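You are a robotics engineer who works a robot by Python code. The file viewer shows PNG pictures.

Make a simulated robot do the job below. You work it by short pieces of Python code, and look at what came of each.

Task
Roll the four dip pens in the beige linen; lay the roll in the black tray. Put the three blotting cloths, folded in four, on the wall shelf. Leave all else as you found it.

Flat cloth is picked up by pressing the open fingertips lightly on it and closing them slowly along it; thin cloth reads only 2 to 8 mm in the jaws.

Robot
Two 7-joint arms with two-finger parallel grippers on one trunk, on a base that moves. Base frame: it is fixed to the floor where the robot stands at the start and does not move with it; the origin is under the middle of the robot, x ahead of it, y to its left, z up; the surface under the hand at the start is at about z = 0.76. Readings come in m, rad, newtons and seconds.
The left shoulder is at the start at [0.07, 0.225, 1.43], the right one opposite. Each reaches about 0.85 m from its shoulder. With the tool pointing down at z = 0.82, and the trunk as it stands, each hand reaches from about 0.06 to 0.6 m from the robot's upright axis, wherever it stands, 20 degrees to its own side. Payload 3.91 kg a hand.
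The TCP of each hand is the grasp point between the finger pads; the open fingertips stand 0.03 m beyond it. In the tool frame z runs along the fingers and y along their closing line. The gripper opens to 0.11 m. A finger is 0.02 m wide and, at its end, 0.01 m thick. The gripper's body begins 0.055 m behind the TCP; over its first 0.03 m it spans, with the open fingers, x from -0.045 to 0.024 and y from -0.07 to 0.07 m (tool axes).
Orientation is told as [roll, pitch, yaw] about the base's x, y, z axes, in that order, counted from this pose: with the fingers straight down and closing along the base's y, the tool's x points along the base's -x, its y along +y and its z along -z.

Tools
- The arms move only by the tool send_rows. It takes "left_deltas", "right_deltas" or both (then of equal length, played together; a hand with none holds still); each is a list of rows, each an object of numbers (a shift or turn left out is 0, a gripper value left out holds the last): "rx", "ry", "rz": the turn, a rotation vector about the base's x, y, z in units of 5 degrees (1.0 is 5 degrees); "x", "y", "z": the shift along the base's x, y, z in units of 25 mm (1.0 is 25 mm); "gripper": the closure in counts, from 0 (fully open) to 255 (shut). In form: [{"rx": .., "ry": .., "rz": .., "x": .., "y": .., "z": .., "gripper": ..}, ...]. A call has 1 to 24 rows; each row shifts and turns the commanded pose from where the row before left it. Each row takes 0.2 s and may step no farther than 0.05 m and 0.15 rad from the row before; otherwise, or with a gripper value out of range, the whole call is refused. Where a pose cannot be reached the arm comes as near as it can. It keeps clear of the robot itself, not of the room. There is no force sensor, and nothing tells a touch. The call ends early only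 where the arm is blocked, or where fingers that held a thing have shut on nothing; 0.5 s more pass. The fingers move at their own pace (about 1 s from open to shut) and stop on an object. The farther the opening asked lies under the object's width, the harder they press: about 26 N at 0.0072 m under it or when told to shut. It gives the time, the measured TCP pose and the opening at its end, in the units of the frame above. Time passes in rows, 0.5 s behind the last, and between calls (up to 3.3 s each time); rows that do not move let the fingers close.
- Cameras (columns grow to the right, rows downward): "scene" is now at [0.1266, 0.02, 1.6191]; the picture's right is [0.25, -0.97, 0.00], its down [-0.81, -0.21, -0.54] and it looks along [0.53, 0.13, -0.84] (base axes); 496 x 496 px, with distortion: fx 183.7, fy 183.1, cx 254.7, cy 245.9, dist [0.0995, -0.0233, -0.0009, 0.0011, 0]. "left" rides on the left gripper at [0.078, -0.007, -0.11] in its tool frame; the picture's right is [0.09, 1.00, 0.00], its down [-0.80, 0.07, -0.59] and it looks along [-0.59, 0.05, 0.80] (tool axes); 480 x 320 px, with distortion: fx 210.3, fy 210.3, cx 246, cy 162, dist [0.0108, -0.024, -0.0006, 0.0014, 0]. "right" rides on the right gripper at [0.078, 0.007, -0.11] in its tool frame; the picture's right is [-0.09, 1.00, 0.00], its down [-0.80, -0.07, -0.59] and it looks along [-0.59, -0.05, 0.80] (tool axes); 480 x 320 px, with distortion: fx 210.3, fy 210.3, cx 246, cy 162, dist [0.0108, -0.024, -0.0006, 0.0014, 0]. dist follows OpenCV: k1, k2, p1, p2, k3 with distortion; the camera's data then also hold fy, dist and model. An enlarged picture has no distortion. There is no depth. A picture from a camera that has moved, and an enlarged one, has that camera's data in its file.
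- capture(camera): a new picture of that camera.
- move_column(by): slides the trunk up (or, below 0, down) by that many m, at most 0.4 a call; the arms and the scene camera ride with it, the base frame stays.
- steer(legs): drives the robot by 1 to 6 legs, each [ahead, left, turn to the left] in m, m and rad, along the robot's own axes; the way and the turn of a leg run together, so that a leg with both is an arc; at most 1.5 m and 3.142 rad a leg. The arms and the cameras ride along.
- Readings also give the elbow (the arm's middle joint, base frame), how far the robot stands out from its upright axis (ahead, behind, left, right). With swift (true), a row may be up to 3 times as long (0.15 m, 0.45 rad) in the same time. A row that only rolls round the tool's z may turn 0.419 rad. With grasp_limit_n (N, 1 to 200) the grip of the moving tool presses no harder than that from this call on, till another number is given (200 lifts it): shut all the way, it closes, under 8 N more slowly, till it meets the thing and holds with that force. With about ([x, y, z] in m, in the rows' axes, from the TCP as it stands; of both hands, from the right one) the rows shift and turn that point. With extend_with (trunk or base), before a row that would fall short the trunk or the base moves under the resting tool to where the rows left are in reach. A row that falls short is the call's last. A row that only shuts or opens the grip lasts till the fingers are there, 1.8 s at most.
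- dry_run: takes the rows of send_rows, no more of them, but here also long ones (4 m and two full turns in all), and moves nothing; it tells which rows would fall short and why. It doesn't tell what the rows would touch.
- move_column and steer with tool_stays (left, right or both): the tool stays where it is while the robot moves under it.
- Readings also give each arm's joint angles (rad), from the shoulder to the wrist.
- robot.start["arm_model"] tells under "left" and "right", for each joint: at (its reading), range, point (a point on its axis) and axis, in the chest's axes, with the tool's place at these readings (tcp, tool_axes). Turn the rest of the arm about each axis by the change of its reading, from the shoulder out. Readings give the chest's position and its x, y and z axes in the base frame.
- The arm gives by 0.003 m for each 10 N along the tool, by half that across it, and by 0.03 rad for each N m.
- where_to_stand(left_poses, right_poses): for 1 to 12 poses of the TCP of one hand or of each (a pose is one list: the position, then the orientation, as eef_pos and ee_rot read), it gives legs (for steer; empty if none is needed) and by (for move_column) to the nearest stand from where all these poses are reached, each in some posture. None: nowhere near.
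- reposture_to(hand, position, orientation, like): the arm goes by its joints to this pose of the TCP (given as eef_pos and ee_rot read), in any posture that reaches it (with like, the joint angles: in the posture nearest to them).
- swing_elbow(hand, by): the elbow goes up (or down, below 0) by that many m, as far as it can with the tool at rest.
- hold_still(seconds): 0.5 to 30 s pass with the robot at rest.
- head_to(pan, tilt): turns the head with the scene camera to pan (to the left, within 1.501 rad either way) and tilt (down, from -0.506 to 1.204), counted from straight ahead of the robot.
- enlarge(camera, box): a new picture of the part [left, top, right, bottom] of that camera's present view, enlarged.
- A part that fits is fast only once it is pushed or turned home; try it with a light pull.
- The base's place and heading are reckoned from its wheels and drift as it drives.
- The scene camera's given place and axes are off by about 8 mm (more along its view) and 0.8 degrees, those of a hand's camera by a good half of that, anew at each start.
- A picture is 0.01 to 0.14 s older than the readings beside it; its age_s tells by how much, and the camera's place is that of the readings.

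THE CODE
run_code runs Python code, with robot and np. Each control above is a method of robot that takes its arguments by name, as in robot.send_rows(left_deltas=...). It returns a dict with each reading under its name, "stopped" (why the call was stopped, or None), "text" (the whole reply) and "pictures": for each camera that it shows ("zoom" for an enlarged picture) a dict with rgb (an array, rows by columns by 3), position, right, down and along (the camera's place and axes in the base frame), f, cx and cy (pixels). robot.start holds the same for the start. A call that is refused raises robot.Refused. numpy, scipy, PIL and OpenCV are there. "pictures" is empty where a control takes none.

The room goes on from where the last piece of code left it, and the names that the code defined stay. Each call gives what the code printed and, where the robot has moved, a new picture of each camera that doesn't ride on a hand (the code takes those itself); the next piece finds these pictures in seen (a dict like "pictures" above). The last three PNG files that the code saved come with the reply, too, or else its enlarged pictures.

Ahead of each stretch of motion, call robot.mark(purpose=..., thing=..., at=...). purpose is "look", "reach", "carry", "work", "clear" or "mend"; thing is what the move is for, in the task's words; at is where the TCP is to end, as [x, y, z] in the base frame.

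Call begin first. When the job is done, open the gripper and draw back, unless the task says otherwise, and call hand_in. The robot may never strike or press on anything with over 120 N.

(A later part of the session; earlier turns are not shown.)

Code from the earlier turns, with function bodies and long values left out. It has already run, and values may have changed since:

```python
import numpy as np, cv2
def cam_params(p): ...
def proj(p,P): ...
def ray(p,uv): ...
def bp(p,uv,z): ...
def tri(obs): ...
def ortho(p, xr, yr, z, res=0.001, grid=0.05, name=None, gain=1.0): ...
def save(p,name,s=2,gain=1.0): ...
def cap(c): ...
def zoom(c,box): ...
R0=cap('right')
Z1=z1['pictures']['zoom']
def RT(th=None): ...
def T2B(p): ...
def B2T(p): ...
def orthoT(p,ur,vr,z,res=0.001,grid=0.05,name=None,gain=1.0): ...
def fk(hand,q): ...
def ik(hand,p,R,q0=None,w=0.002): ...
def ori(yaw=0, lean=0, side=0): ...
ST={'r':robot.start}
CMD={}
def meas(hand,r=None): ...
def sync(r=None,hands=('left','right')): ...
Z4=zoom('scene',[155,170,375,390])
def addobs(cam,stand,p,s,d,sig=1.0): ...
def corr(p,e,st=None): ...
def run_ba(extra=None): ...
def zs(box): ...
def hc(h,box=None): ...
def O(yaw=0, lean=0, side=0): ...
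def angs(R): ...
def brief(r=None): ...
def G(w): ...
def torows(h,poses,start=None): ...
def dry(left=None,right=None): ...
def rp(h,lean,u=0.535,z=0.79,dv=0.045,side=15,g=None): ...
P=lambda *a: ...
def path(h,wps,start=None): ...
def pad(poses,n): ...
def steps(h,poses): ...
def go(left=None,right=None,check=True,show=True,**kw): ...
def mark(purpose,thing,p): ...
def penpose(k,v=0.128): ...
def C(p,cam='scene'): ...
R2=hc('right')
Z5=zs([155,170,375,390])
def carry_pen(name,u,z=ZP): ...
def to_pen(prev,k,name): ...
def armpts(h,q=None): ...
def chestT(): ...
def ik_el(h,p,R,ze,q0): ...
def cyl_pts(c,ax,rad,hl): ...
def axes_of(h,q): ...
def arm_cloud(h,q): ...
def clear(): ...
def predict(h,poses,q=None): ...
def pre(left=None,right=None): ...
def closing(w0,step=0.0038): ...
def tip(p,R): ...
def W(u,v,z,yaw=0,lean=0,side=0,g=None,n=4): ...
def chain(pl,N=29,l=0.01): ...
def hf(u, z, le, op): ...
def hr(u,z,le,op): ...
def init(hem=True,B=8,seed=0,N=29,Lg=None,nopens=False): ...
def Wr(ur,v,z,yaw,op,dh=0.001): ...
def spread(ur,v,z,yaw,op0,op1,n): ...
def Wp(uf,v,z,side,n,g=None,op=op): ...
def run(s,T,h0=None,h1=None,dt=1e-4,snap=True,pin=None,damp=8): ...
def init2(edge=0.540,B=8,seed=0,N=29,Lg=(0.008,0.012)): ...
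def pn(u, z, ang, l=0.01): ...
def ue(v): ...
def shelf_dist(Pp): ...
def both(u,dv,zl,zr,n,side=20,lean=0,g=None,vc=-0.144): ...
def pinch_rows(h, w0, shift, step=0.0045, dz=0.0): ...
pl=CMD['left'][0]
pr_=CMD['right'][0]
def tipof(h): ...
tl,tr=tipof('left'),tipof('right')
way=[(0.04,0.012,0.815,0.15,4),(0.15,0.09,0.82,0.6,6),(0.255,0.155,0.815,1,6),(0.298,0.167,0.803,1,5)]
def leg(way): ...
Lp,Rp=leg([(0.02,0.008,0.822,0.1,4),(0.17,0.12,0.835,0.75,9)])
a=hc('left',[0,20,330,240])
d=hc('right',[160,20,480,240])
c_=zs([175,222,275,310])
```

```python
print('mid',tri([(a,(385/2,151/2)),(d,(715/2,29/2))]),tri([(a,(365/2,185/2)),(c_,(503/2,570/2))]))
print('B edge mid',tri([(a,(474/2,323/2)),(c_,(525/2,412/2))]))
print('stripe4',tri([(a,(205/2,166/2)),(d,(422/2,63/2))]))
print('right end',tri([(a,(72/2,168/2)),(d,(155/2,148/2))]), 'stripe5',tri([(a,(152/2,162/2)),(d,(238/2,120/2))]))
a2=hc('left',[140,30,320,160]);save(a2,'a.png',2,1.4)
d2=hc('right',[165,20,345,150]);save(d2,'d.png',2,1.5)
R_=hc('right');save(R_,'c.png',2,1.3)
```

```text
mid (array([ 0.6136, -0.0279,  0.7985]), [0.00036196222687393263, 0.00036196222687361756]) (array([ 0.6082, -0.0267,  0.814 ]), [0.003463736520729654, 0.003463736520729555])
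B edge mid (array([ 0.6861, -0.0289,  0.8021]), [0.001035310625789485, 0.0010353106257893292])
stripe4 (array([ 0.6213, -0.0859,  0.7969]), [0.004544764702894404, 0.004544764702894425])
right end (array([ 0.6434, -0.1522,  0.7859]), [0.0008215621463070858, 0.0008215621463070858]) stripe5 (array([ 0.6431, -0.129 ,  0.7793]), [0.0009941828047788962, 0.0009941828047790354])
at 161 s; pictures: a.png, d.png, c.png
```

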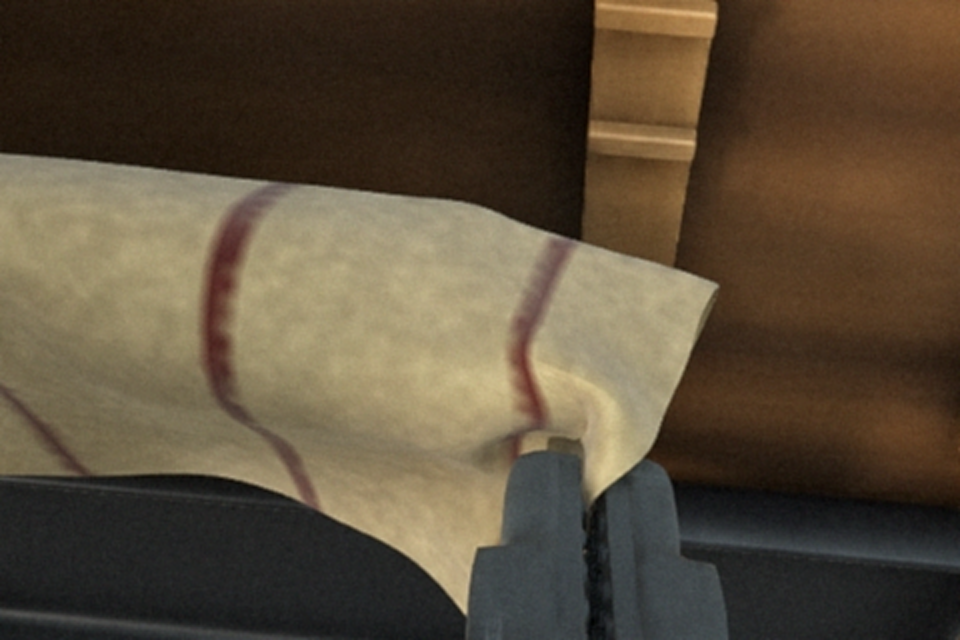

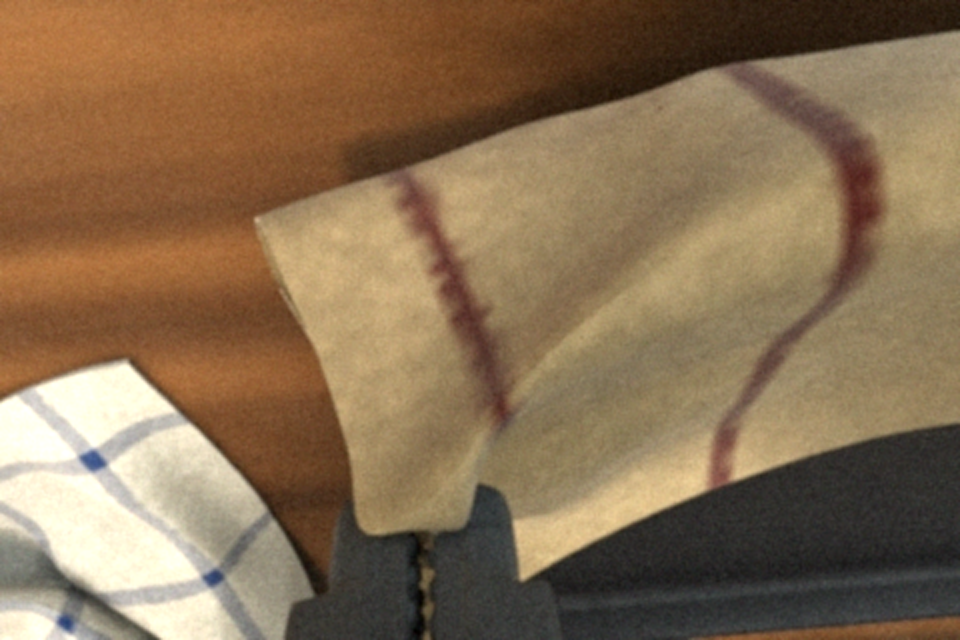

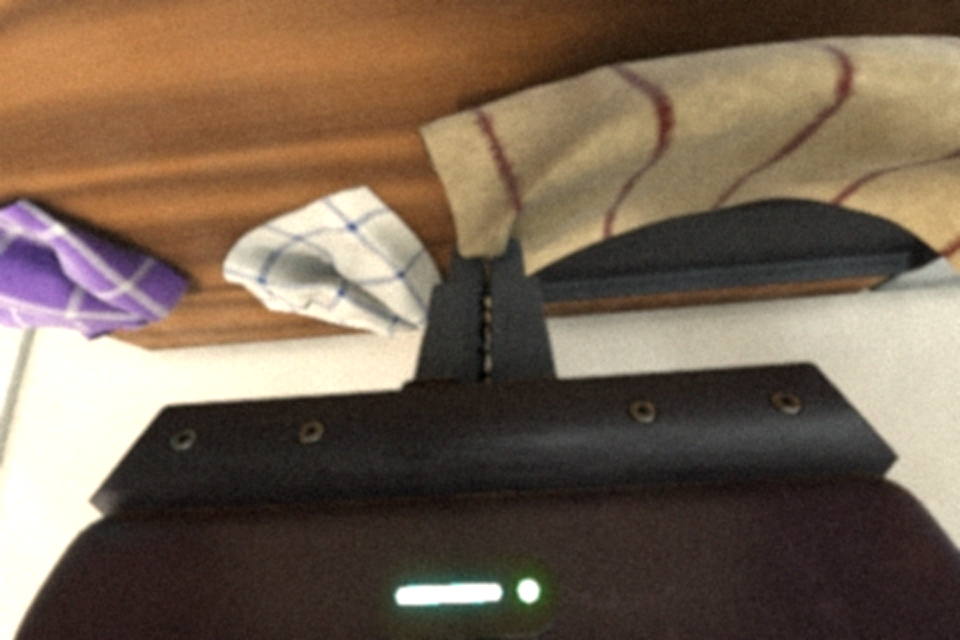

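```python
Lp,Rp=leg([(0.205,0.14,0.848,0.9,4),(0.285,0.166,0.845,1.03,7),(0.30,0.167,0.825,1,4),(0.30,0.167,0.80,1,5)])
pre(Lp,Rp); go(Lp,Rp)
a=hc('left',[0,20,330,240]);save(a,'a.png',2,1.3)
d=hc('right',[160,20,480,240]);save(d,'d.png',2,1.3)
c_=zs([180,215,265,275]);save(c_,'c.png',2,1.2)
```

```text
left min shelf 0.03 maxerr 0.0 qend [ 0.23  0.45 -0.39  1.31 -0.39 -0.72  0.81] min j6 -1.01
right min shelf 0.032 maxerr 0.0 qend [ 0.68 -0.01 -1.21  0.87 -0.02 -0.88  1.22] min j6 -1.2
every row is in reach
left p [0.7499 0.1256 0.8249] ori [-0.3 34.4 -2.9] open 0.0021 err [-0.4  0.2  0.1] q [ 0.22  0.45 -0.38  1.32 -0.37 -0.72  0.79]
right p [ 0.768  -0.0826  0.8262] ori [ 0.  37.9 -0.3] open 0.0018 err [-0.6 -0.6  0.6] q [ 0.67 -0.   -1.21  0.88 -0.01 -0.89  1.22]
t 165.8 stopped None chest [ 0.1654 -0.1235  1.3403]
at 166 s; pictures: scene, a.png, d.png, c.png
```

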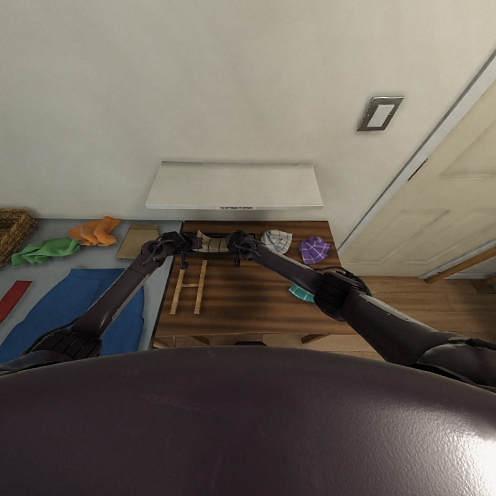

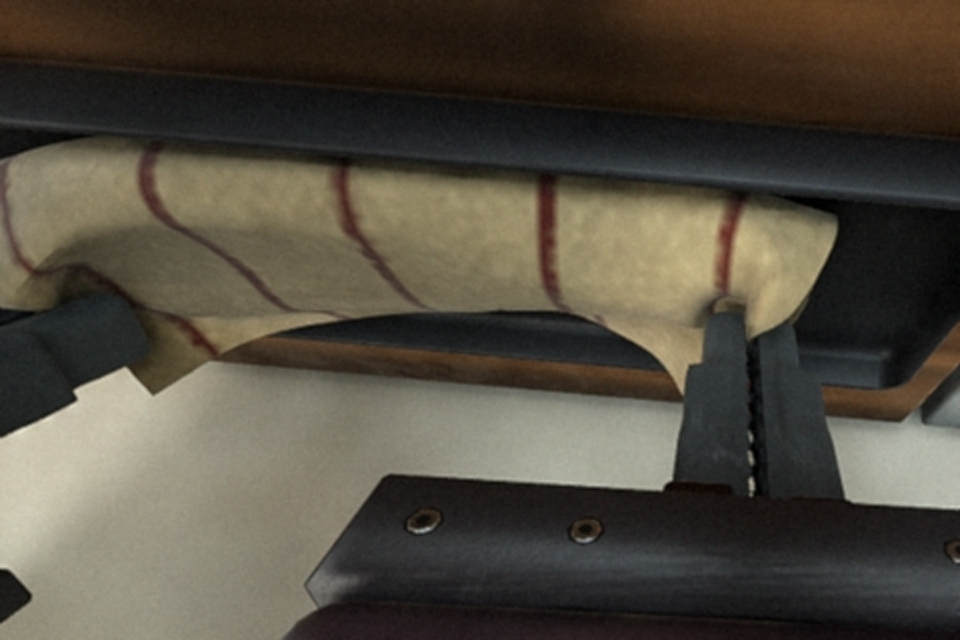

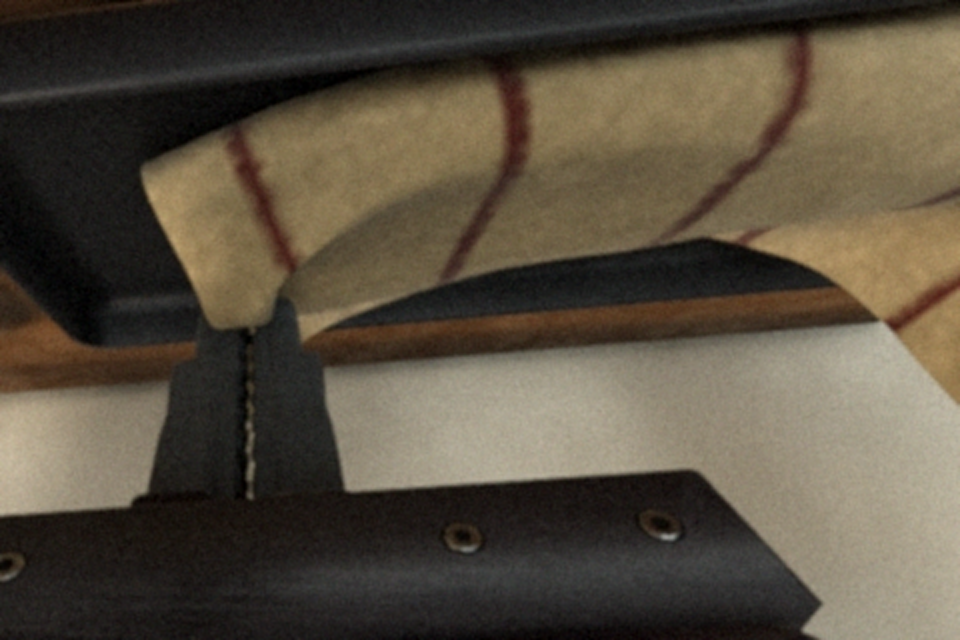

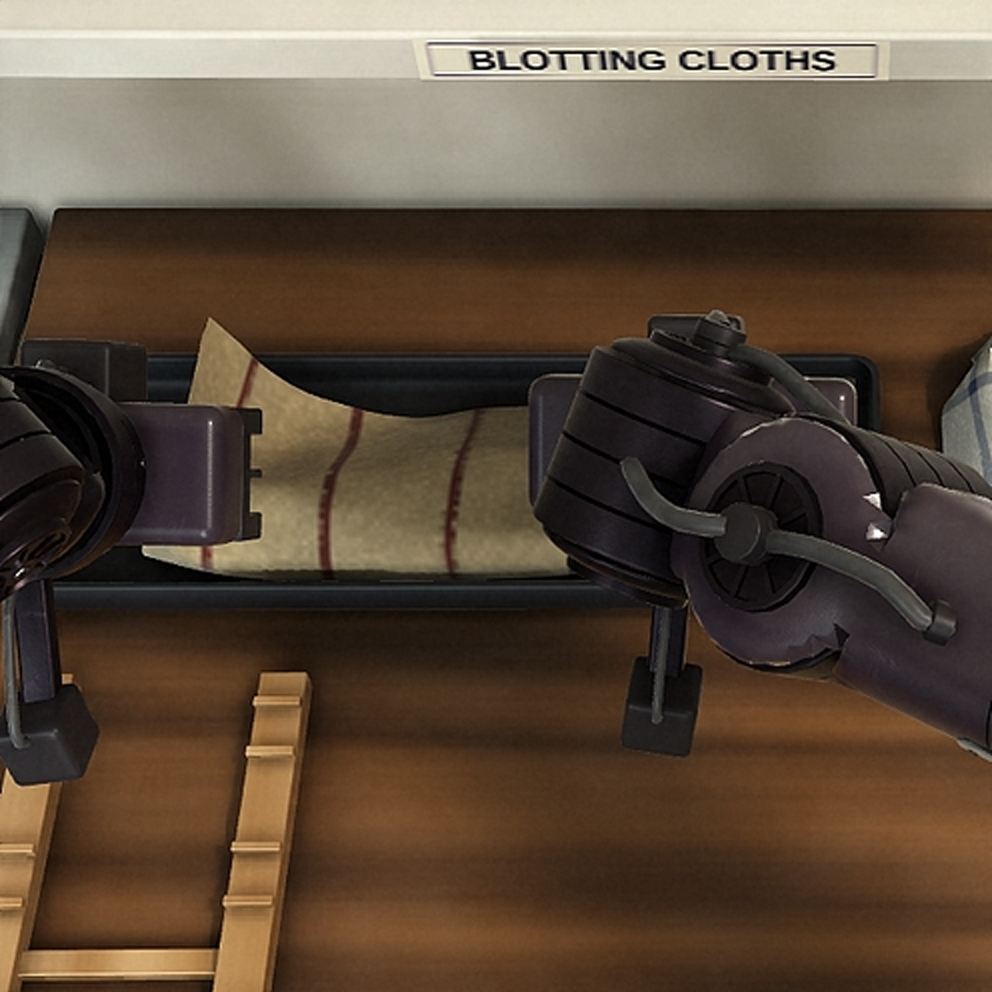

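```python
p=zs([180,215,265,275]); save(p,'a.png',1,1.3)
pl=hc('left'); save(pl,'b.png',2,1.2)
pr=hc('right'); save(pr,'c.png',2,1.2)
```

```text
at 166 s; pictures: a.png, b.png, c.png
```

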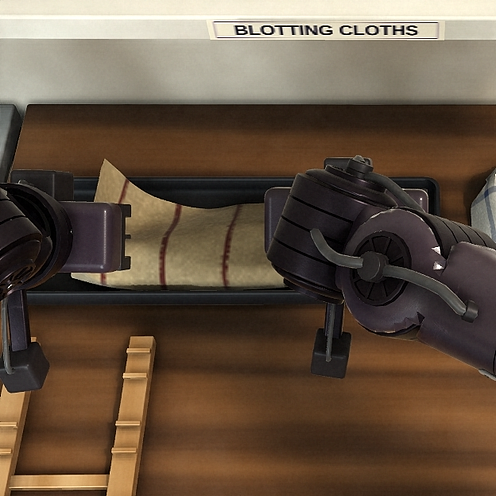

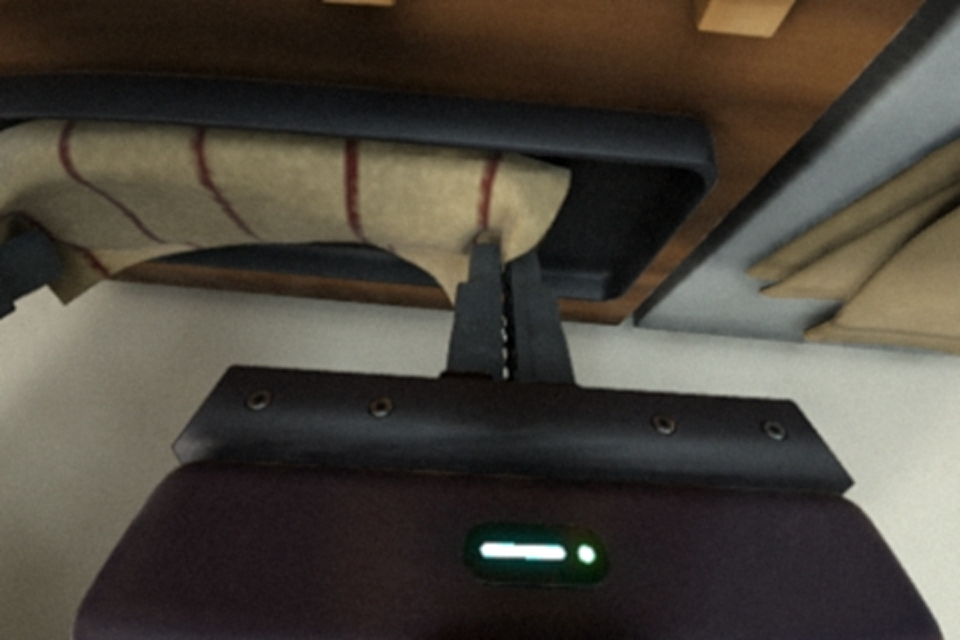

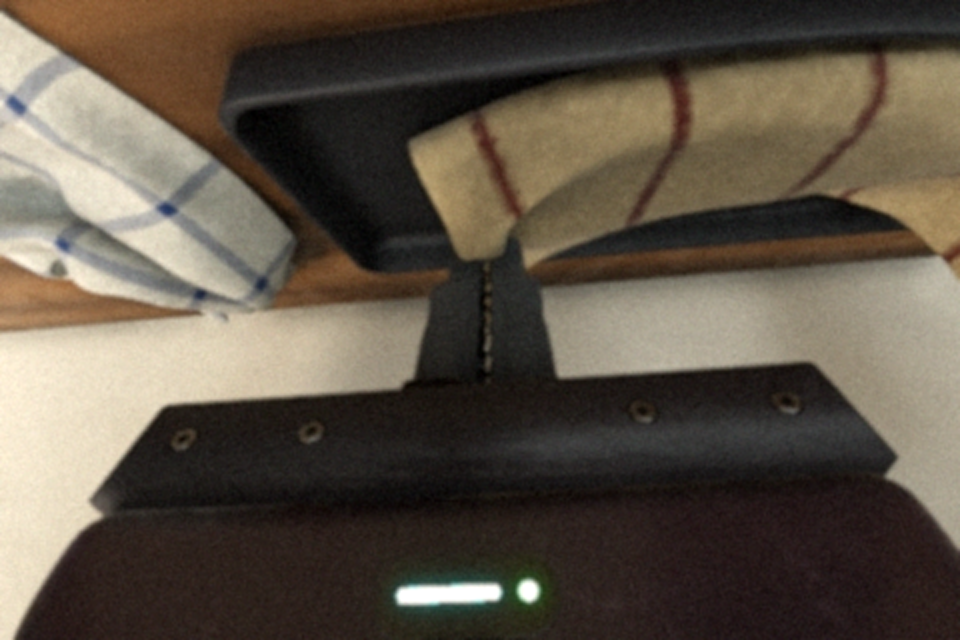

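```python
print(tl,tr,tipof('left'),tipof('right'))
Lp,Rp=leg([(0.314,0.167,0.777,1,4)])
pre(Lp,Rp)
mark('carry','roll of pens',Lp[-1][0])
go(Lp,Rp)
p=zs([180,215,265,275]); save(p,'a.png',1,1.3)
pl=hc('left'); save(pl,'b.png',2,1.2)
pr=hc('right'); save(pr,'c.png',2,1.2)
```

```text
[ 0.469  -0.0452  0.7938] [ 0.485  -0.248   0.7962] [0.767  0.1238 0.8   ] [ 0.787 -0.082  0.802]
left min shelf 0.049 maxerr 0.0 qend [ 0.28  0.41 -0.41  1.17 -0.34 -0.66  0.75] min j6 -0.71
right min shelf 0.054 maxerr 0.0 qend [ 0.71 -0.1  -1.21  0.66 -0.01 -0.76  1.22] min j6 -0.87
every row is in reach
left p [0.7639 0.1258 0.8018] ori [-0.2 34.5 -2.9] open 0.0021 err [-0.3  0.4 -0. ] q [ 0.28  0.41 -0.42  1.18 -0.33 -0.65  0.74]
right p [ 0.7816 -0.0821  0.8028] ori [-0.  37.9 -0.2] open 0.0018 err [-0.9 -0.1  0.2] q [ 0.7  -0.1  -1.21  0.66  0.   -0.77  1.21]
t 166.9 stopped None chest [ 0.1653 -0.1234  1.3403]
at 167 s; pictures: scene, a.png, b.png, c.png
```

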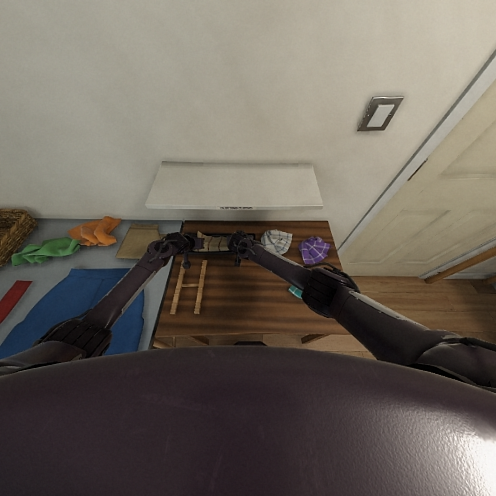

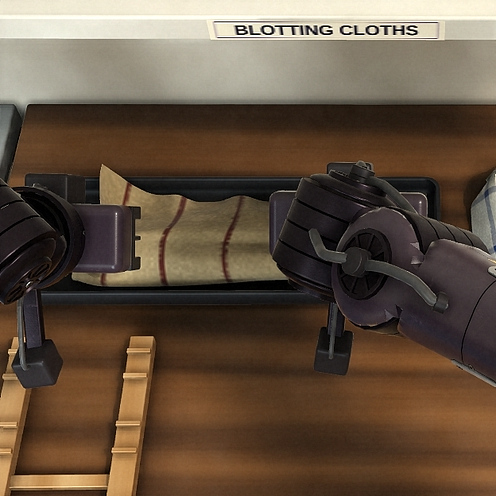

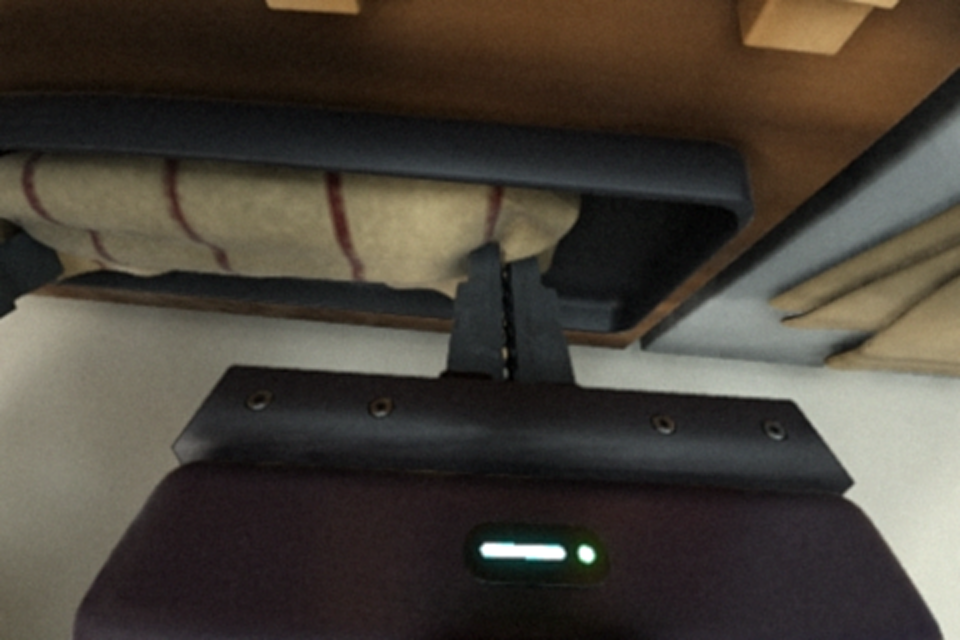

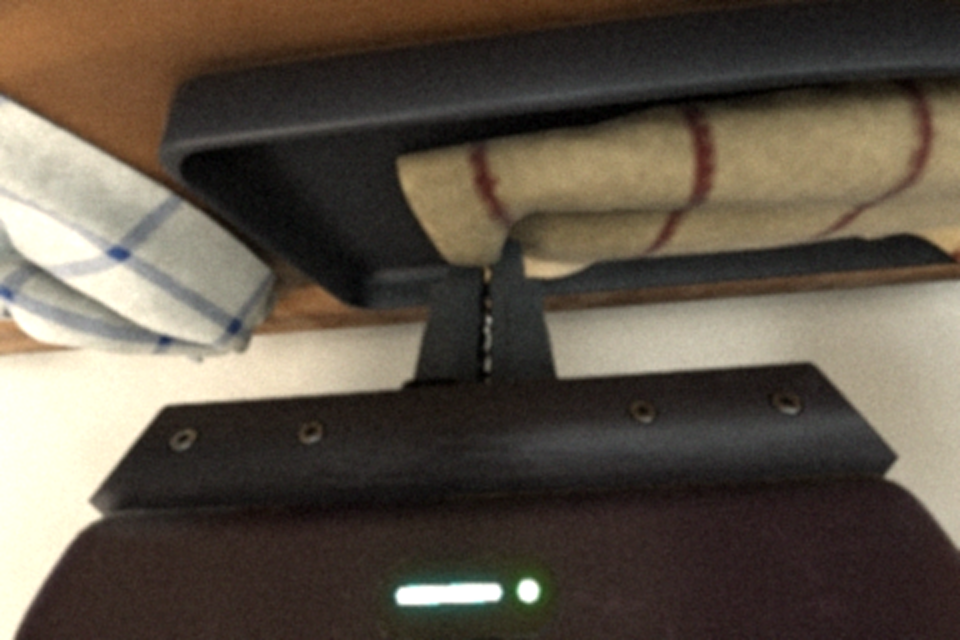

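```python
tL=tipof('left');tR=tipof('right')
Lp=path('left',[(None,None,G(0.026),2),W(tL[0]-0.018,tL[1],tL[2]+0.026,0,34,-3,None,2),W(tL[0]-0.09,tL[1]-0.01,0.85,0,34,-3,None,4)])
Rp=path('right',[(None,None,G(0.026),2),W(tR[0]-0.020,tR[1],tR[2]+0.025,0,38,0,None,2),W(tR[0]-0.11,tR[1]-0.02,0.85,0,36,0,None,4)])
pre(Lp,Rp)
mark('clear','roll of pens',Lp[-1][0])
go(Lp,Rp)
p=zs([180,215,265,275]); save(p,'a.png',2,1.3)
pl=hc('left'); save(pl,'b.png',2,1.2)
pr=hc('right'); save(pr,'c.png',2,1.2)
```

```text
left min shelf 0.048 maxerr 0.0 qend [-0.05  0.55 -0.26  1.74 -0.46 -0.87  0.93] min j6 -0.87
right min shelf 0.056 maxerr 0.0 qend [ 0.53  0.27 -1.23  1.49  0.02 -1.19  1.23] min j6 -1.19
every row is in reach
left p [0.6741 0.1159 0.875 ] ori [-0.2 33.9 -3. ] open 0.026 err [-0.2  0.5  0.2] q [-0.04  0.57 -0.29  1.74 -0.46 -0.86  0.95]
right p [ 0.6719 -0.1018  0.8743] ori [-0.  36.1 -0.3] open 0.0257 err [-1.5  0.2  0. ] q [ 0.54  0.27 -1.25  1.48  0.02 -1.2   1.24]
t 169.9 stopped None chest [ 0.1647 -0.1236  1.3409]
at 170 s; pictures: scene, a.png, b.png, c.png
```

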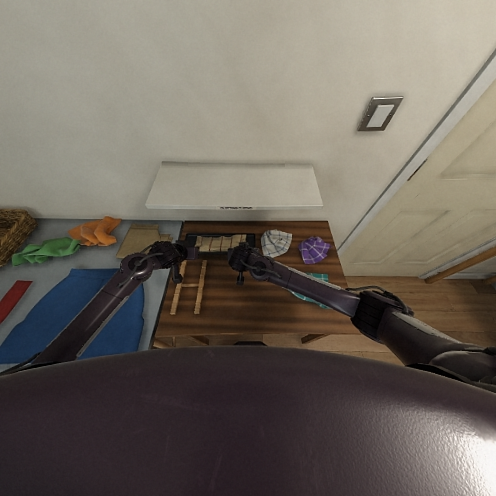

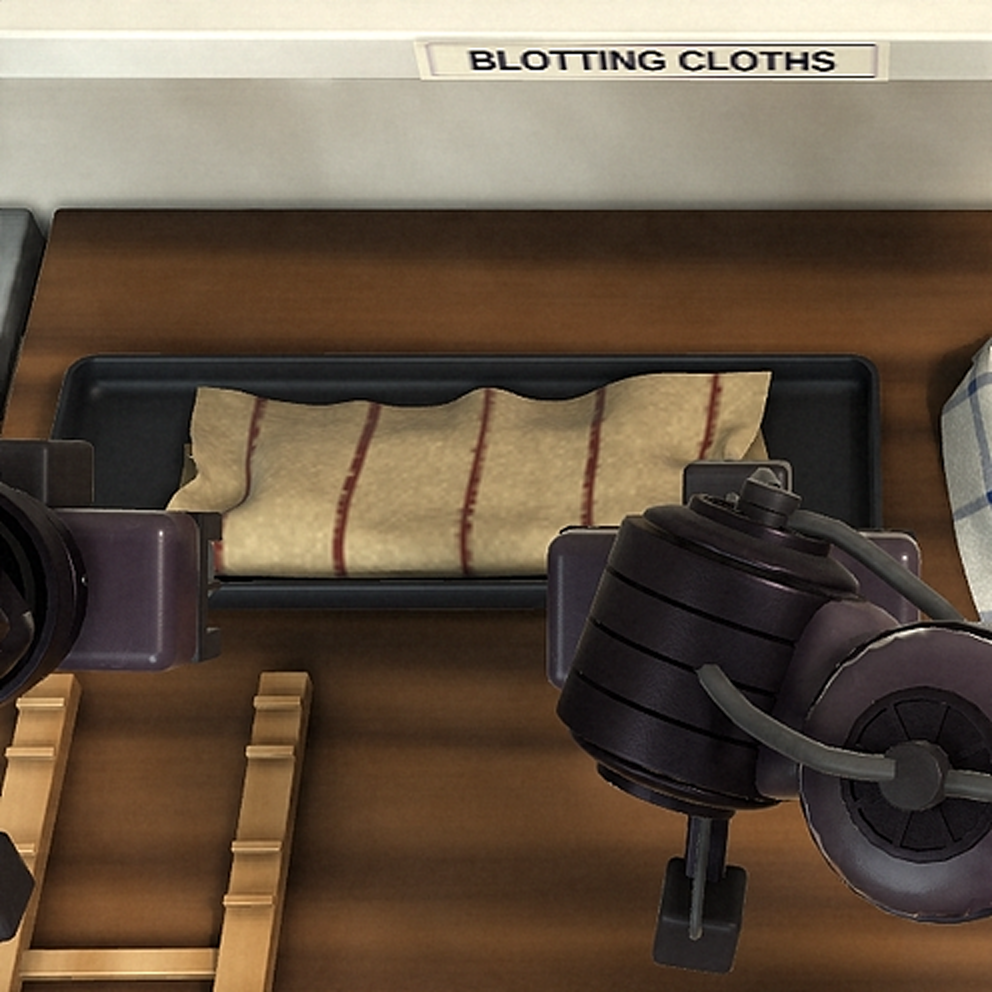

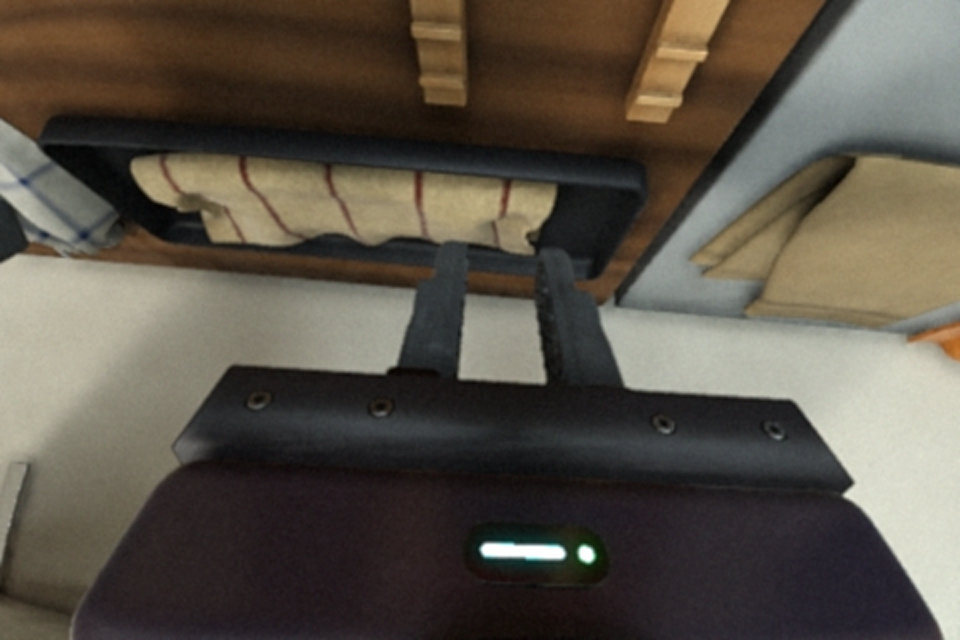

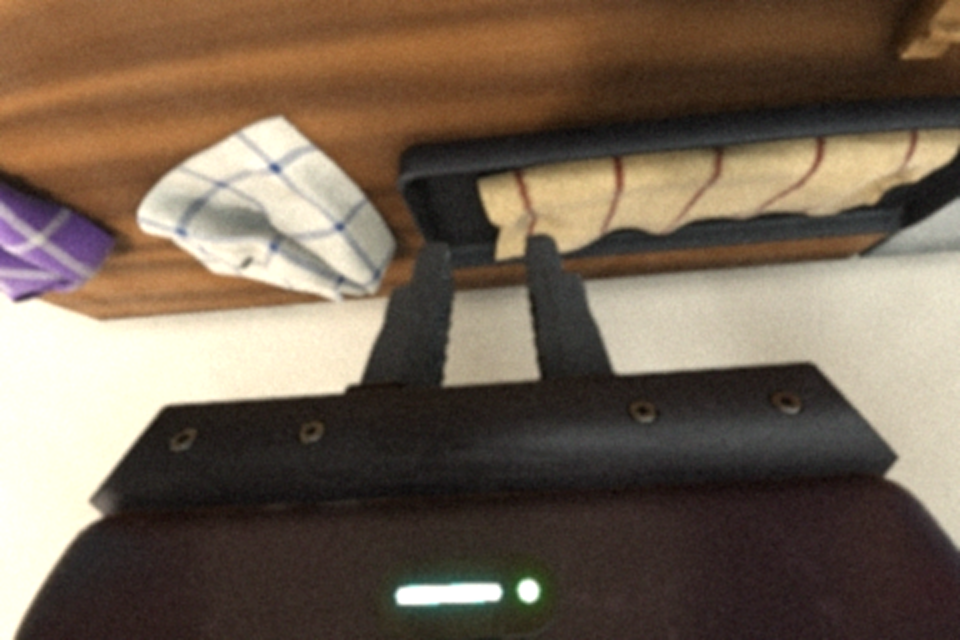

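```python
ps=zs([190,224,254,262]); save(ps,'a.png',2,1.4)
pl=hc('left',[50,55,310,150]); save(pl,'b.png',2,1.4)
pr=hc('right',[210,50,480,150]); save(pr,'c.png',2,1.1)
print(ps['rgb'].shape,pl['rgb'].shape,pr['rgb'].shape)
```

```text
(496, 496, 3) (320, 480, 3) (320, 480, 3)
at 170 s; pictures: a.png, b.png, c.png
```

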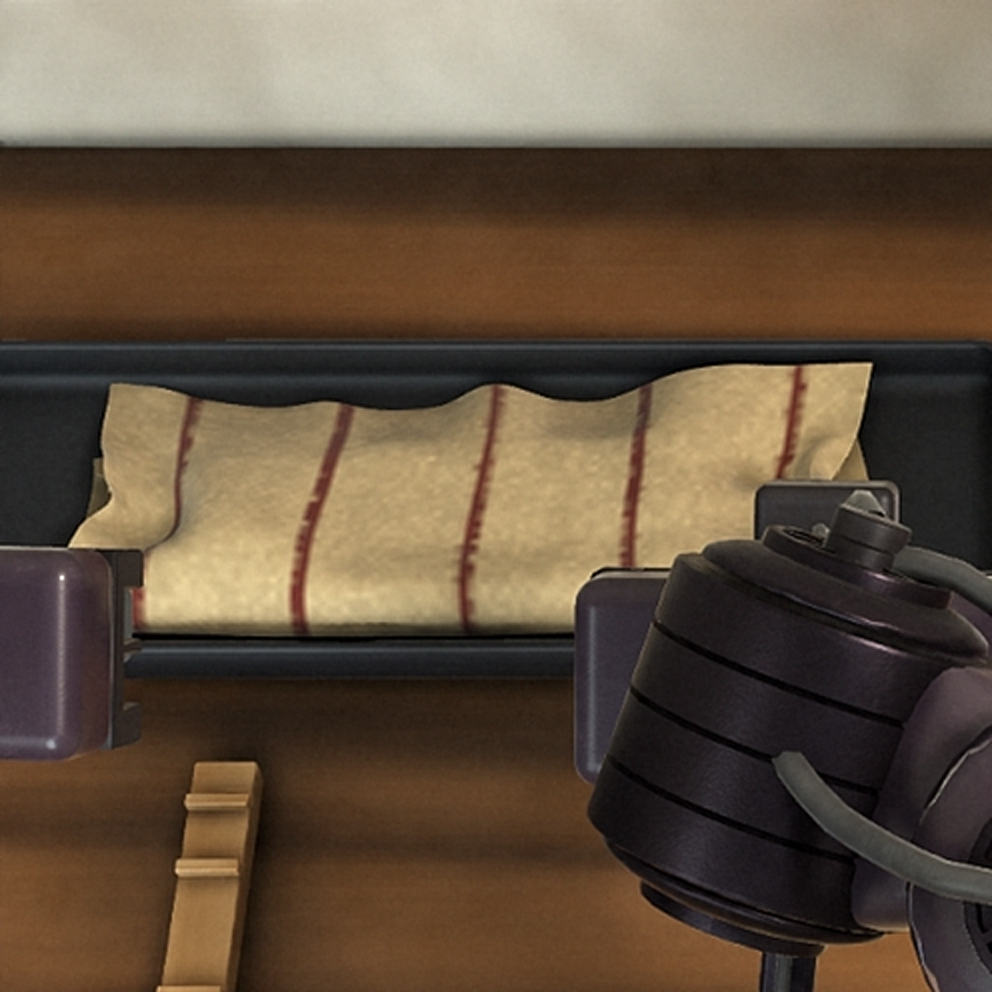

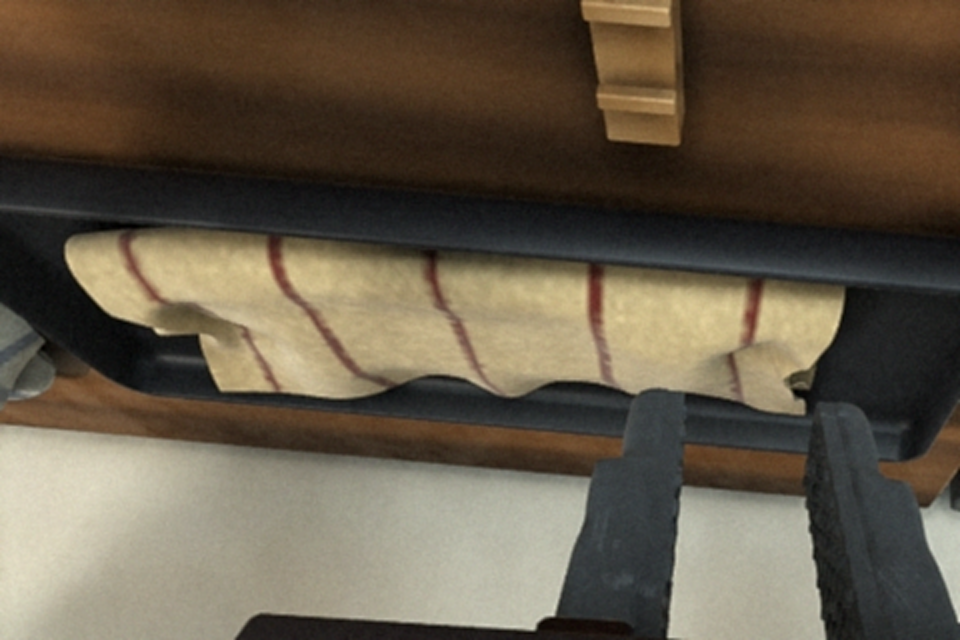

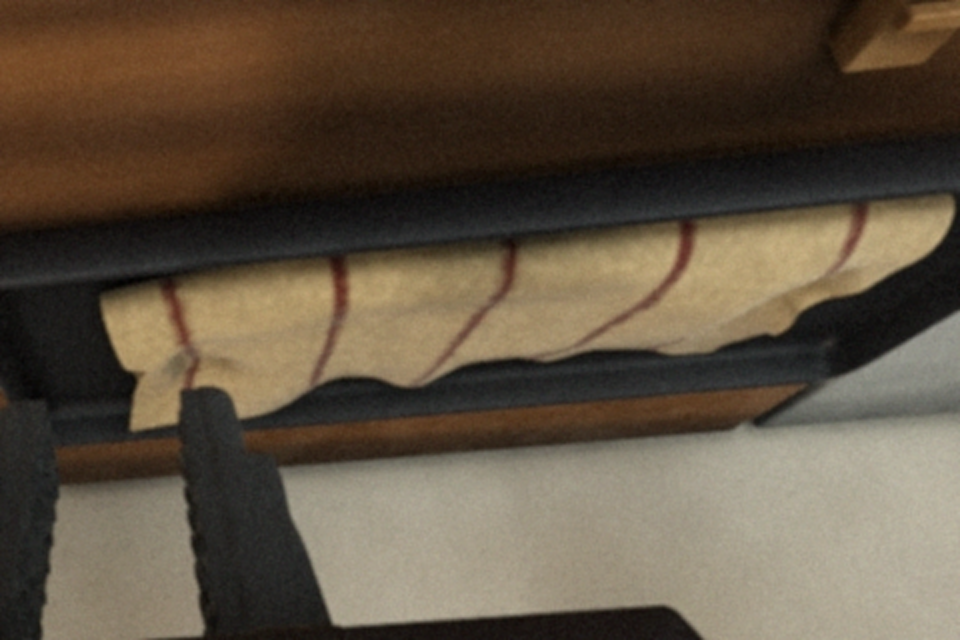

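```python
h2=lambda x,y:(x/2,y/2)
print('far right',tri([(ps,h2(872,363)),(pl,h2(220,392)),(pr,h2(132,430))]))
print('far left',tri([(ps,h2(112,383)),(pl,h2(803,414))]))
print('stripe3 end',tri([(ps,h2(497,386)),(pl,h2(497,394)),(pr,h2(418,385))]))
print('stripe2 end',tri([(ps,h2(647,385)),(pl,h2(390,386)),(pr,h2(313,388))]))
print('stripe4 end',tri([(ps,h2(347,404)),(pl,h2(613,387)),(pr,h2(540,358))]))
print('near edge',bp(ps,h2(467,630),0.768), bp(ps,h2(467,545),0.775))
pw=zs([250,215,350,315]); save(pw,'a.png',2,1.2)
```

```text
far right (array([ 0.8302, -0.1026,  0.7792]), [0.00180169034181715, 0.0017712381417721355, 0.0005907996506697043])
far left (array([0.8253, 0.1386, 0.7666]), [0.000635418565657858, 0.0006354185656578677])
stripe3 end (array([0.821 , 0.0147, 0.7737]), [4.745218544511083e-05, 0.00015338851339651862, 0.00016282772791600044])
stripe2 end (array([ 0.8226, -0.0297,  0.7724]), [0.0026435199431405765, 0.0015266149835365694, 0.003066346136666617])
stripe4 end (array([0.8163, 0.0619, 0.7685]), [0.0005421370441807192, 0.0004709203571419562, 0.00034927335051205215])
near edge [[0.735 0.016 0.768]] [[0.7608 0.0177 0.775 ]]
at 170 s; pictures: a.png
```

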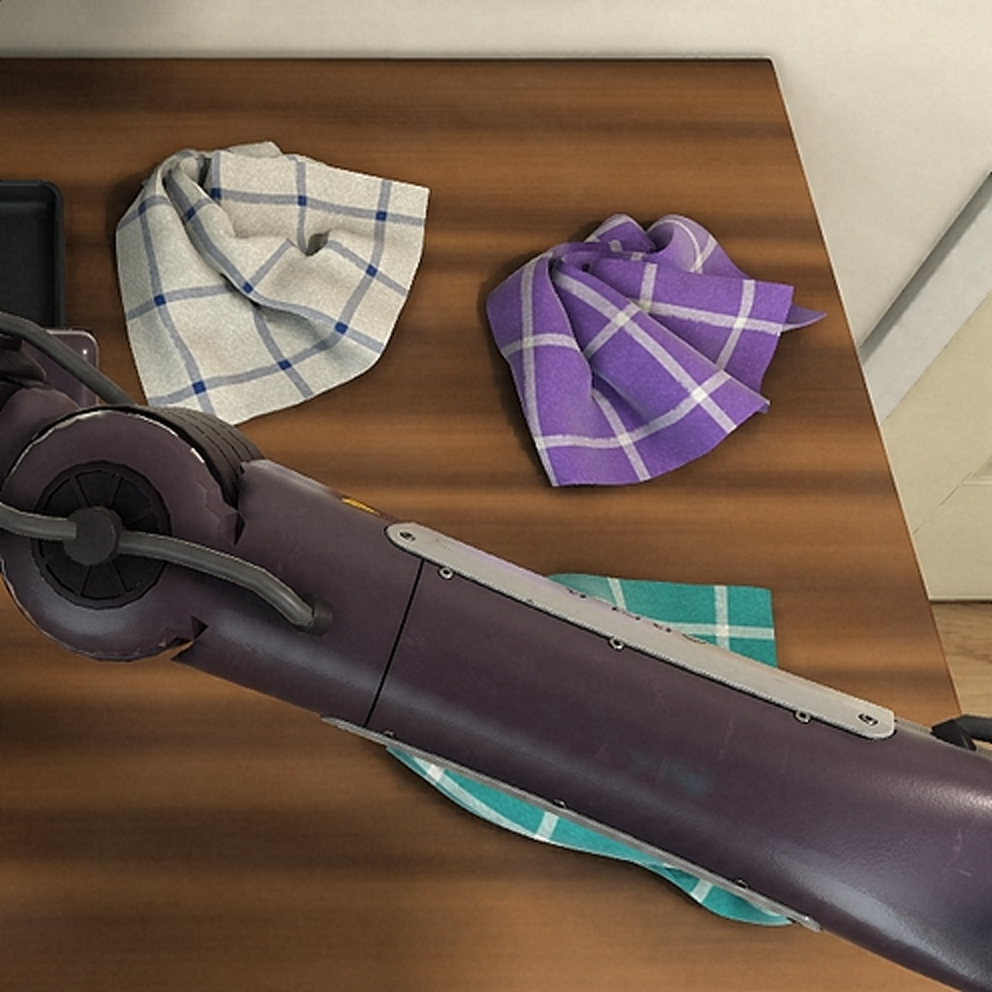

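```python
for k,v in list(globals().items()):
    if isinstance(v,dict) and 'rgb' in v:
        try:
            uv=proj(v,np.array([[0.55,-0.39,0.765]]))[0]
            print(k,v['rgb'].shape,np.round(v['position'],3),'f',round(v['f']),'teal at',np.round(uv))
        except Exception as e: print(k,'err',e)
print(ST['r']['text'])
import json
print(robot.start['arm_model'])
```

```text
R0 (320, 480, 3) [0.297 0.001 1.018] f 210 teal at [ 44. 206.]
L0 (320, 480, 3) [0.208 0.333 1.116] f 210 teal at [-48. 167.]
S0 (496, 496, 3) [0.127 0.02  1.619] f 184 teal at [362. 290.]
Z1 (496, 496, 3) [0.127 0.02  1.619] f 490 teal at [463. 364.]
Z2 (496, 496, 3) [0.127 0.02  1.619] f 1016 teal at [903. 461.]
Z3 (496, 496, 3) [0.127 0.02  1.619] f 1016 teal at [509. 461.]
a (320, 480, 3) [0.622 0.121 0.873] f 280 teal at [-10000. -10000.]
b (320, 480, 3) [ 0.383 -0.049  0.901] f 418 teal at [-458.  310.]
p (496, 496, 3) [ 0.294 -0.133  1.516] f 1086 teal at [777. 520.]
p1 (496, 496, 3) [0.127 0.02  1.619] f 1825 teal at [1619.  502.]
p2 (320, 480, 3) [0.208 0.333 1.116] f 748 teal at [-866.  206.]
p3 (320, 480, 3) [0.297 0.001 1.018] f 466 teal at [-619.  286.]
R1 (320, 480, 3) [ 0.474 -0.     1.019] f 210 teal at [-10000. -10000.]
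L1 (320, 480, 3) [0.302 0.297 1.026] f 210 teal at [-10000. -10000.]
S1 (496, 496, 3) [ 0.311 -0.044  1.528] f 184 teal at [360. 323.]
Z4 (496, 496, 3) [ 0.311 -0.044  1.528] f 428 teal at [461. 348.]
q2 (320, 480, 3) [0.302 0.297 1.026] f 380 teal at [-10000. -10000.]
q3 (320, 480, 3) [ 0.474 -0.     1.019] f 327 teal at [-10000. -10000.]
L2 (320, 480, 3) [0.473 0.205 0.962] f 210 teal at [252. 310.]
R2 (320, 480, 3) [ 0.583 -0.46   0.965] f 210 teal at [284.  50.]
Z5 (496, 496, 3) [ 0.292 -0.137  1.519] f 428 teal at [359. 279.]
c_ (496, 496, 3) [ 0.295 -0.133  1.516] f 1086 teal at [777. 520.]
Sh (496, 496, 3) [ 0.292 -0.136  1.516] f 468 teal at [441. 476.]
d (320, 480, 3) [ 0.647 -0.075  0.865] f 290 teal at [-10000. -10000.]
e_ (496, 496, 3) [ 0.293 -0.135  1.516] f 2285 teal at [960. 359.]
pl (320, 480, 3) [0.547 0.112 0.924] f 381 teal at [-10000. -10000.]
a2 (320, 480, 3) [0.506 0.075 0.928] f 516 teal at [-10000. -10000.]
d2 (320, 480, 3) [ 0.521 -0.121  0.909] f 516 teal at [-10000. -10000.]
ps (496, 496, 3) [ 0.294 -0.133  1.516] f 1440 teal at [954. 624.]
ShR (320, 480, 3) [ 0.288 -0.35   0.763] f 210 teal at [-10000. -10000.]
ShL (320, 480, 3) [0.282 0.069 0.761] f 210 teal at [259. 169.]
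ShRz (320, 480, 3) [ 0.288 -0.35   0.763] f 385 teal at [-10000. -10000.]
Zt (496, 496, 3) [ 0.292 -0.135  1.516] f 1025 teal at [743. 506.]
R_ (320, 480, 3) [ 0.521 -0.121  0.909] f 210 teal at [-10000. -10000.]
pr (320, 480, 3) [ 0.552 -0.094  0.917] f 360 teal at [-10000. -10000.]
pw (496, 496, 3) [ 0.294 -0.133  1.516] f 917 teal at [316. 379.]
time: 169.9
left_eef_pos: [0.6202, 0.2884, 0.875]
left_ee_rot: [-0.049, -0.592, 0.26]
left_opening: 0.026
left_joint angles: [-0.038, 0.569, -0.288, 1.738, -0.457, -0.862, 0.948]
left_elbow: [0.164, 0.311, 1.085]
right_eef_pos: [0.6751, 0.0777, 0.8743]
right_ee_rot: [-0.005, -0.63, 0.265]
right_opening: 0.0257
right_joint angles: [0.538, 0.274, -1.248, 1.484, 0.021, -1.196, 1.241]
right_elbow: [0.48, -0.298, 1.092]
left joints allow a turn about the tool's z of: [5.236, -1.92]
right joints allow a turn about the tool's z of: [2.269, -6.283]
trunk travel left (down, up): [-0.835, 0.105]
robot x, y, heading: [0.1871, -0.0777, 0.267]
stands out: [0.54, 0.26, 0.46, 0.36]
chest position: [0.1913, -0.0762, 1.3409]
chest axes: [[0.9655, 0.2604, -0.0034], [-0.2604, 0.9655, -0.0011], [0.003, 0.002, 1.0]]
head pan, tilt: [-0.002, 1.0]
{'left': {'at': [-0.45675, -0.06981, 0.30159, 2.20365, 0.39113, -1.75912, -0.68591], 'range': [[-1.15192, 2.96706], [-0.40143, 2.56563], [-2.56563, 2.56563], [0.03491, 2.51327], [-1.46608, 1.46608], [-2.00713, 2.00713], [-3.00197, 3.00197]], 'point': [[0.0673, 0.1538, 0.0004], [0.0673, 0.2238, 0.0005], [0.0279, 0.2176, -0.0801], [-0.0472, 0.209, -0.2771], [0.2247, 0.2912, -0.2463], [0.2816, 0.3379, -0.232], [0.2818, 0.338, -0.287]], 'axis': [[0.0, -1.0, -0.0009], [0.8983, 0.0004, -0.4393], [0.4383, 0.069, 0.8962], [0.2961, -0.9525, -0.0715], [-0.1485, -0.1198, 0.9816], [0.6335, -0.7737, 0.0014], [-0.0037,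 -0.0012, 1.0]], 'slides': [False, False, False, False, False, False, False], 'tcp': [0.2823, 0.3381, -0.422], 'tool_axes': [[-1.0, -0.0001, -0.0037], [-0.0001, 1.0, 0.0012], [0.0037, 0.0012, -1.0]]}, 'right': {'at': [-0.01571, 0.011, -0.62727, 1.5605, 0.01606, -1.542, 0.61226], 'range': [[-1.15192, 2.96706], [-0.40143, 2.56563], [-2.56563, 2.56563], [0.03491, 2.51327], [-1.46608, 1.46608], [-2.00713, 2.00713], [-3.00197, 3.00197]], 'point': [[0.0673, -0.1562, 0.0002], [0.0673, -0.2262, 0.0001], [0.0661, -0.2271, -0.0899], [0.0793, -0.2175, -0.3002], [0.3095, -0.0506, -0.328], [0.3709, -0.0076, -0.3301], [0.371, -0.0076, -0.3851]], 'axis': [[0.0, -1.0, -0.0009], [-0.9999, 0.0, 0.0139], [-0.0139, -0.0102, -0.9999], [0.5871, -0.8095, 0.0001], [-0.0222, -0.0163, -0.9996], [0.574, -0.8189, 0.0006], [0.0014, 0.0003, -1.0]], 'slides': [False, False, False, False, False, False, False], 'tcp': [0.3712, -0.0075, -0.5201], 'tool_axes': [[-1.0, 0.0008, -0.0014], [0.0008, 1.0, 0.0003], [0.0014, 0.0003, -1.0]]}}
at 170 s; pictures: none, as the robot has not moved
```

```python
print('raw' in Z5, 'raw' in R2, 'raw' in Z4,'raw' in R0, 'raw' in Z1)
save(Z5,'a.png',2,1.2); save(R2,'b.png',2,1.0); save(R0,'c.png',2,1.0)
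```

```text
True True False False False
at 170 s; pictures: a.png, b.png, c.png
```

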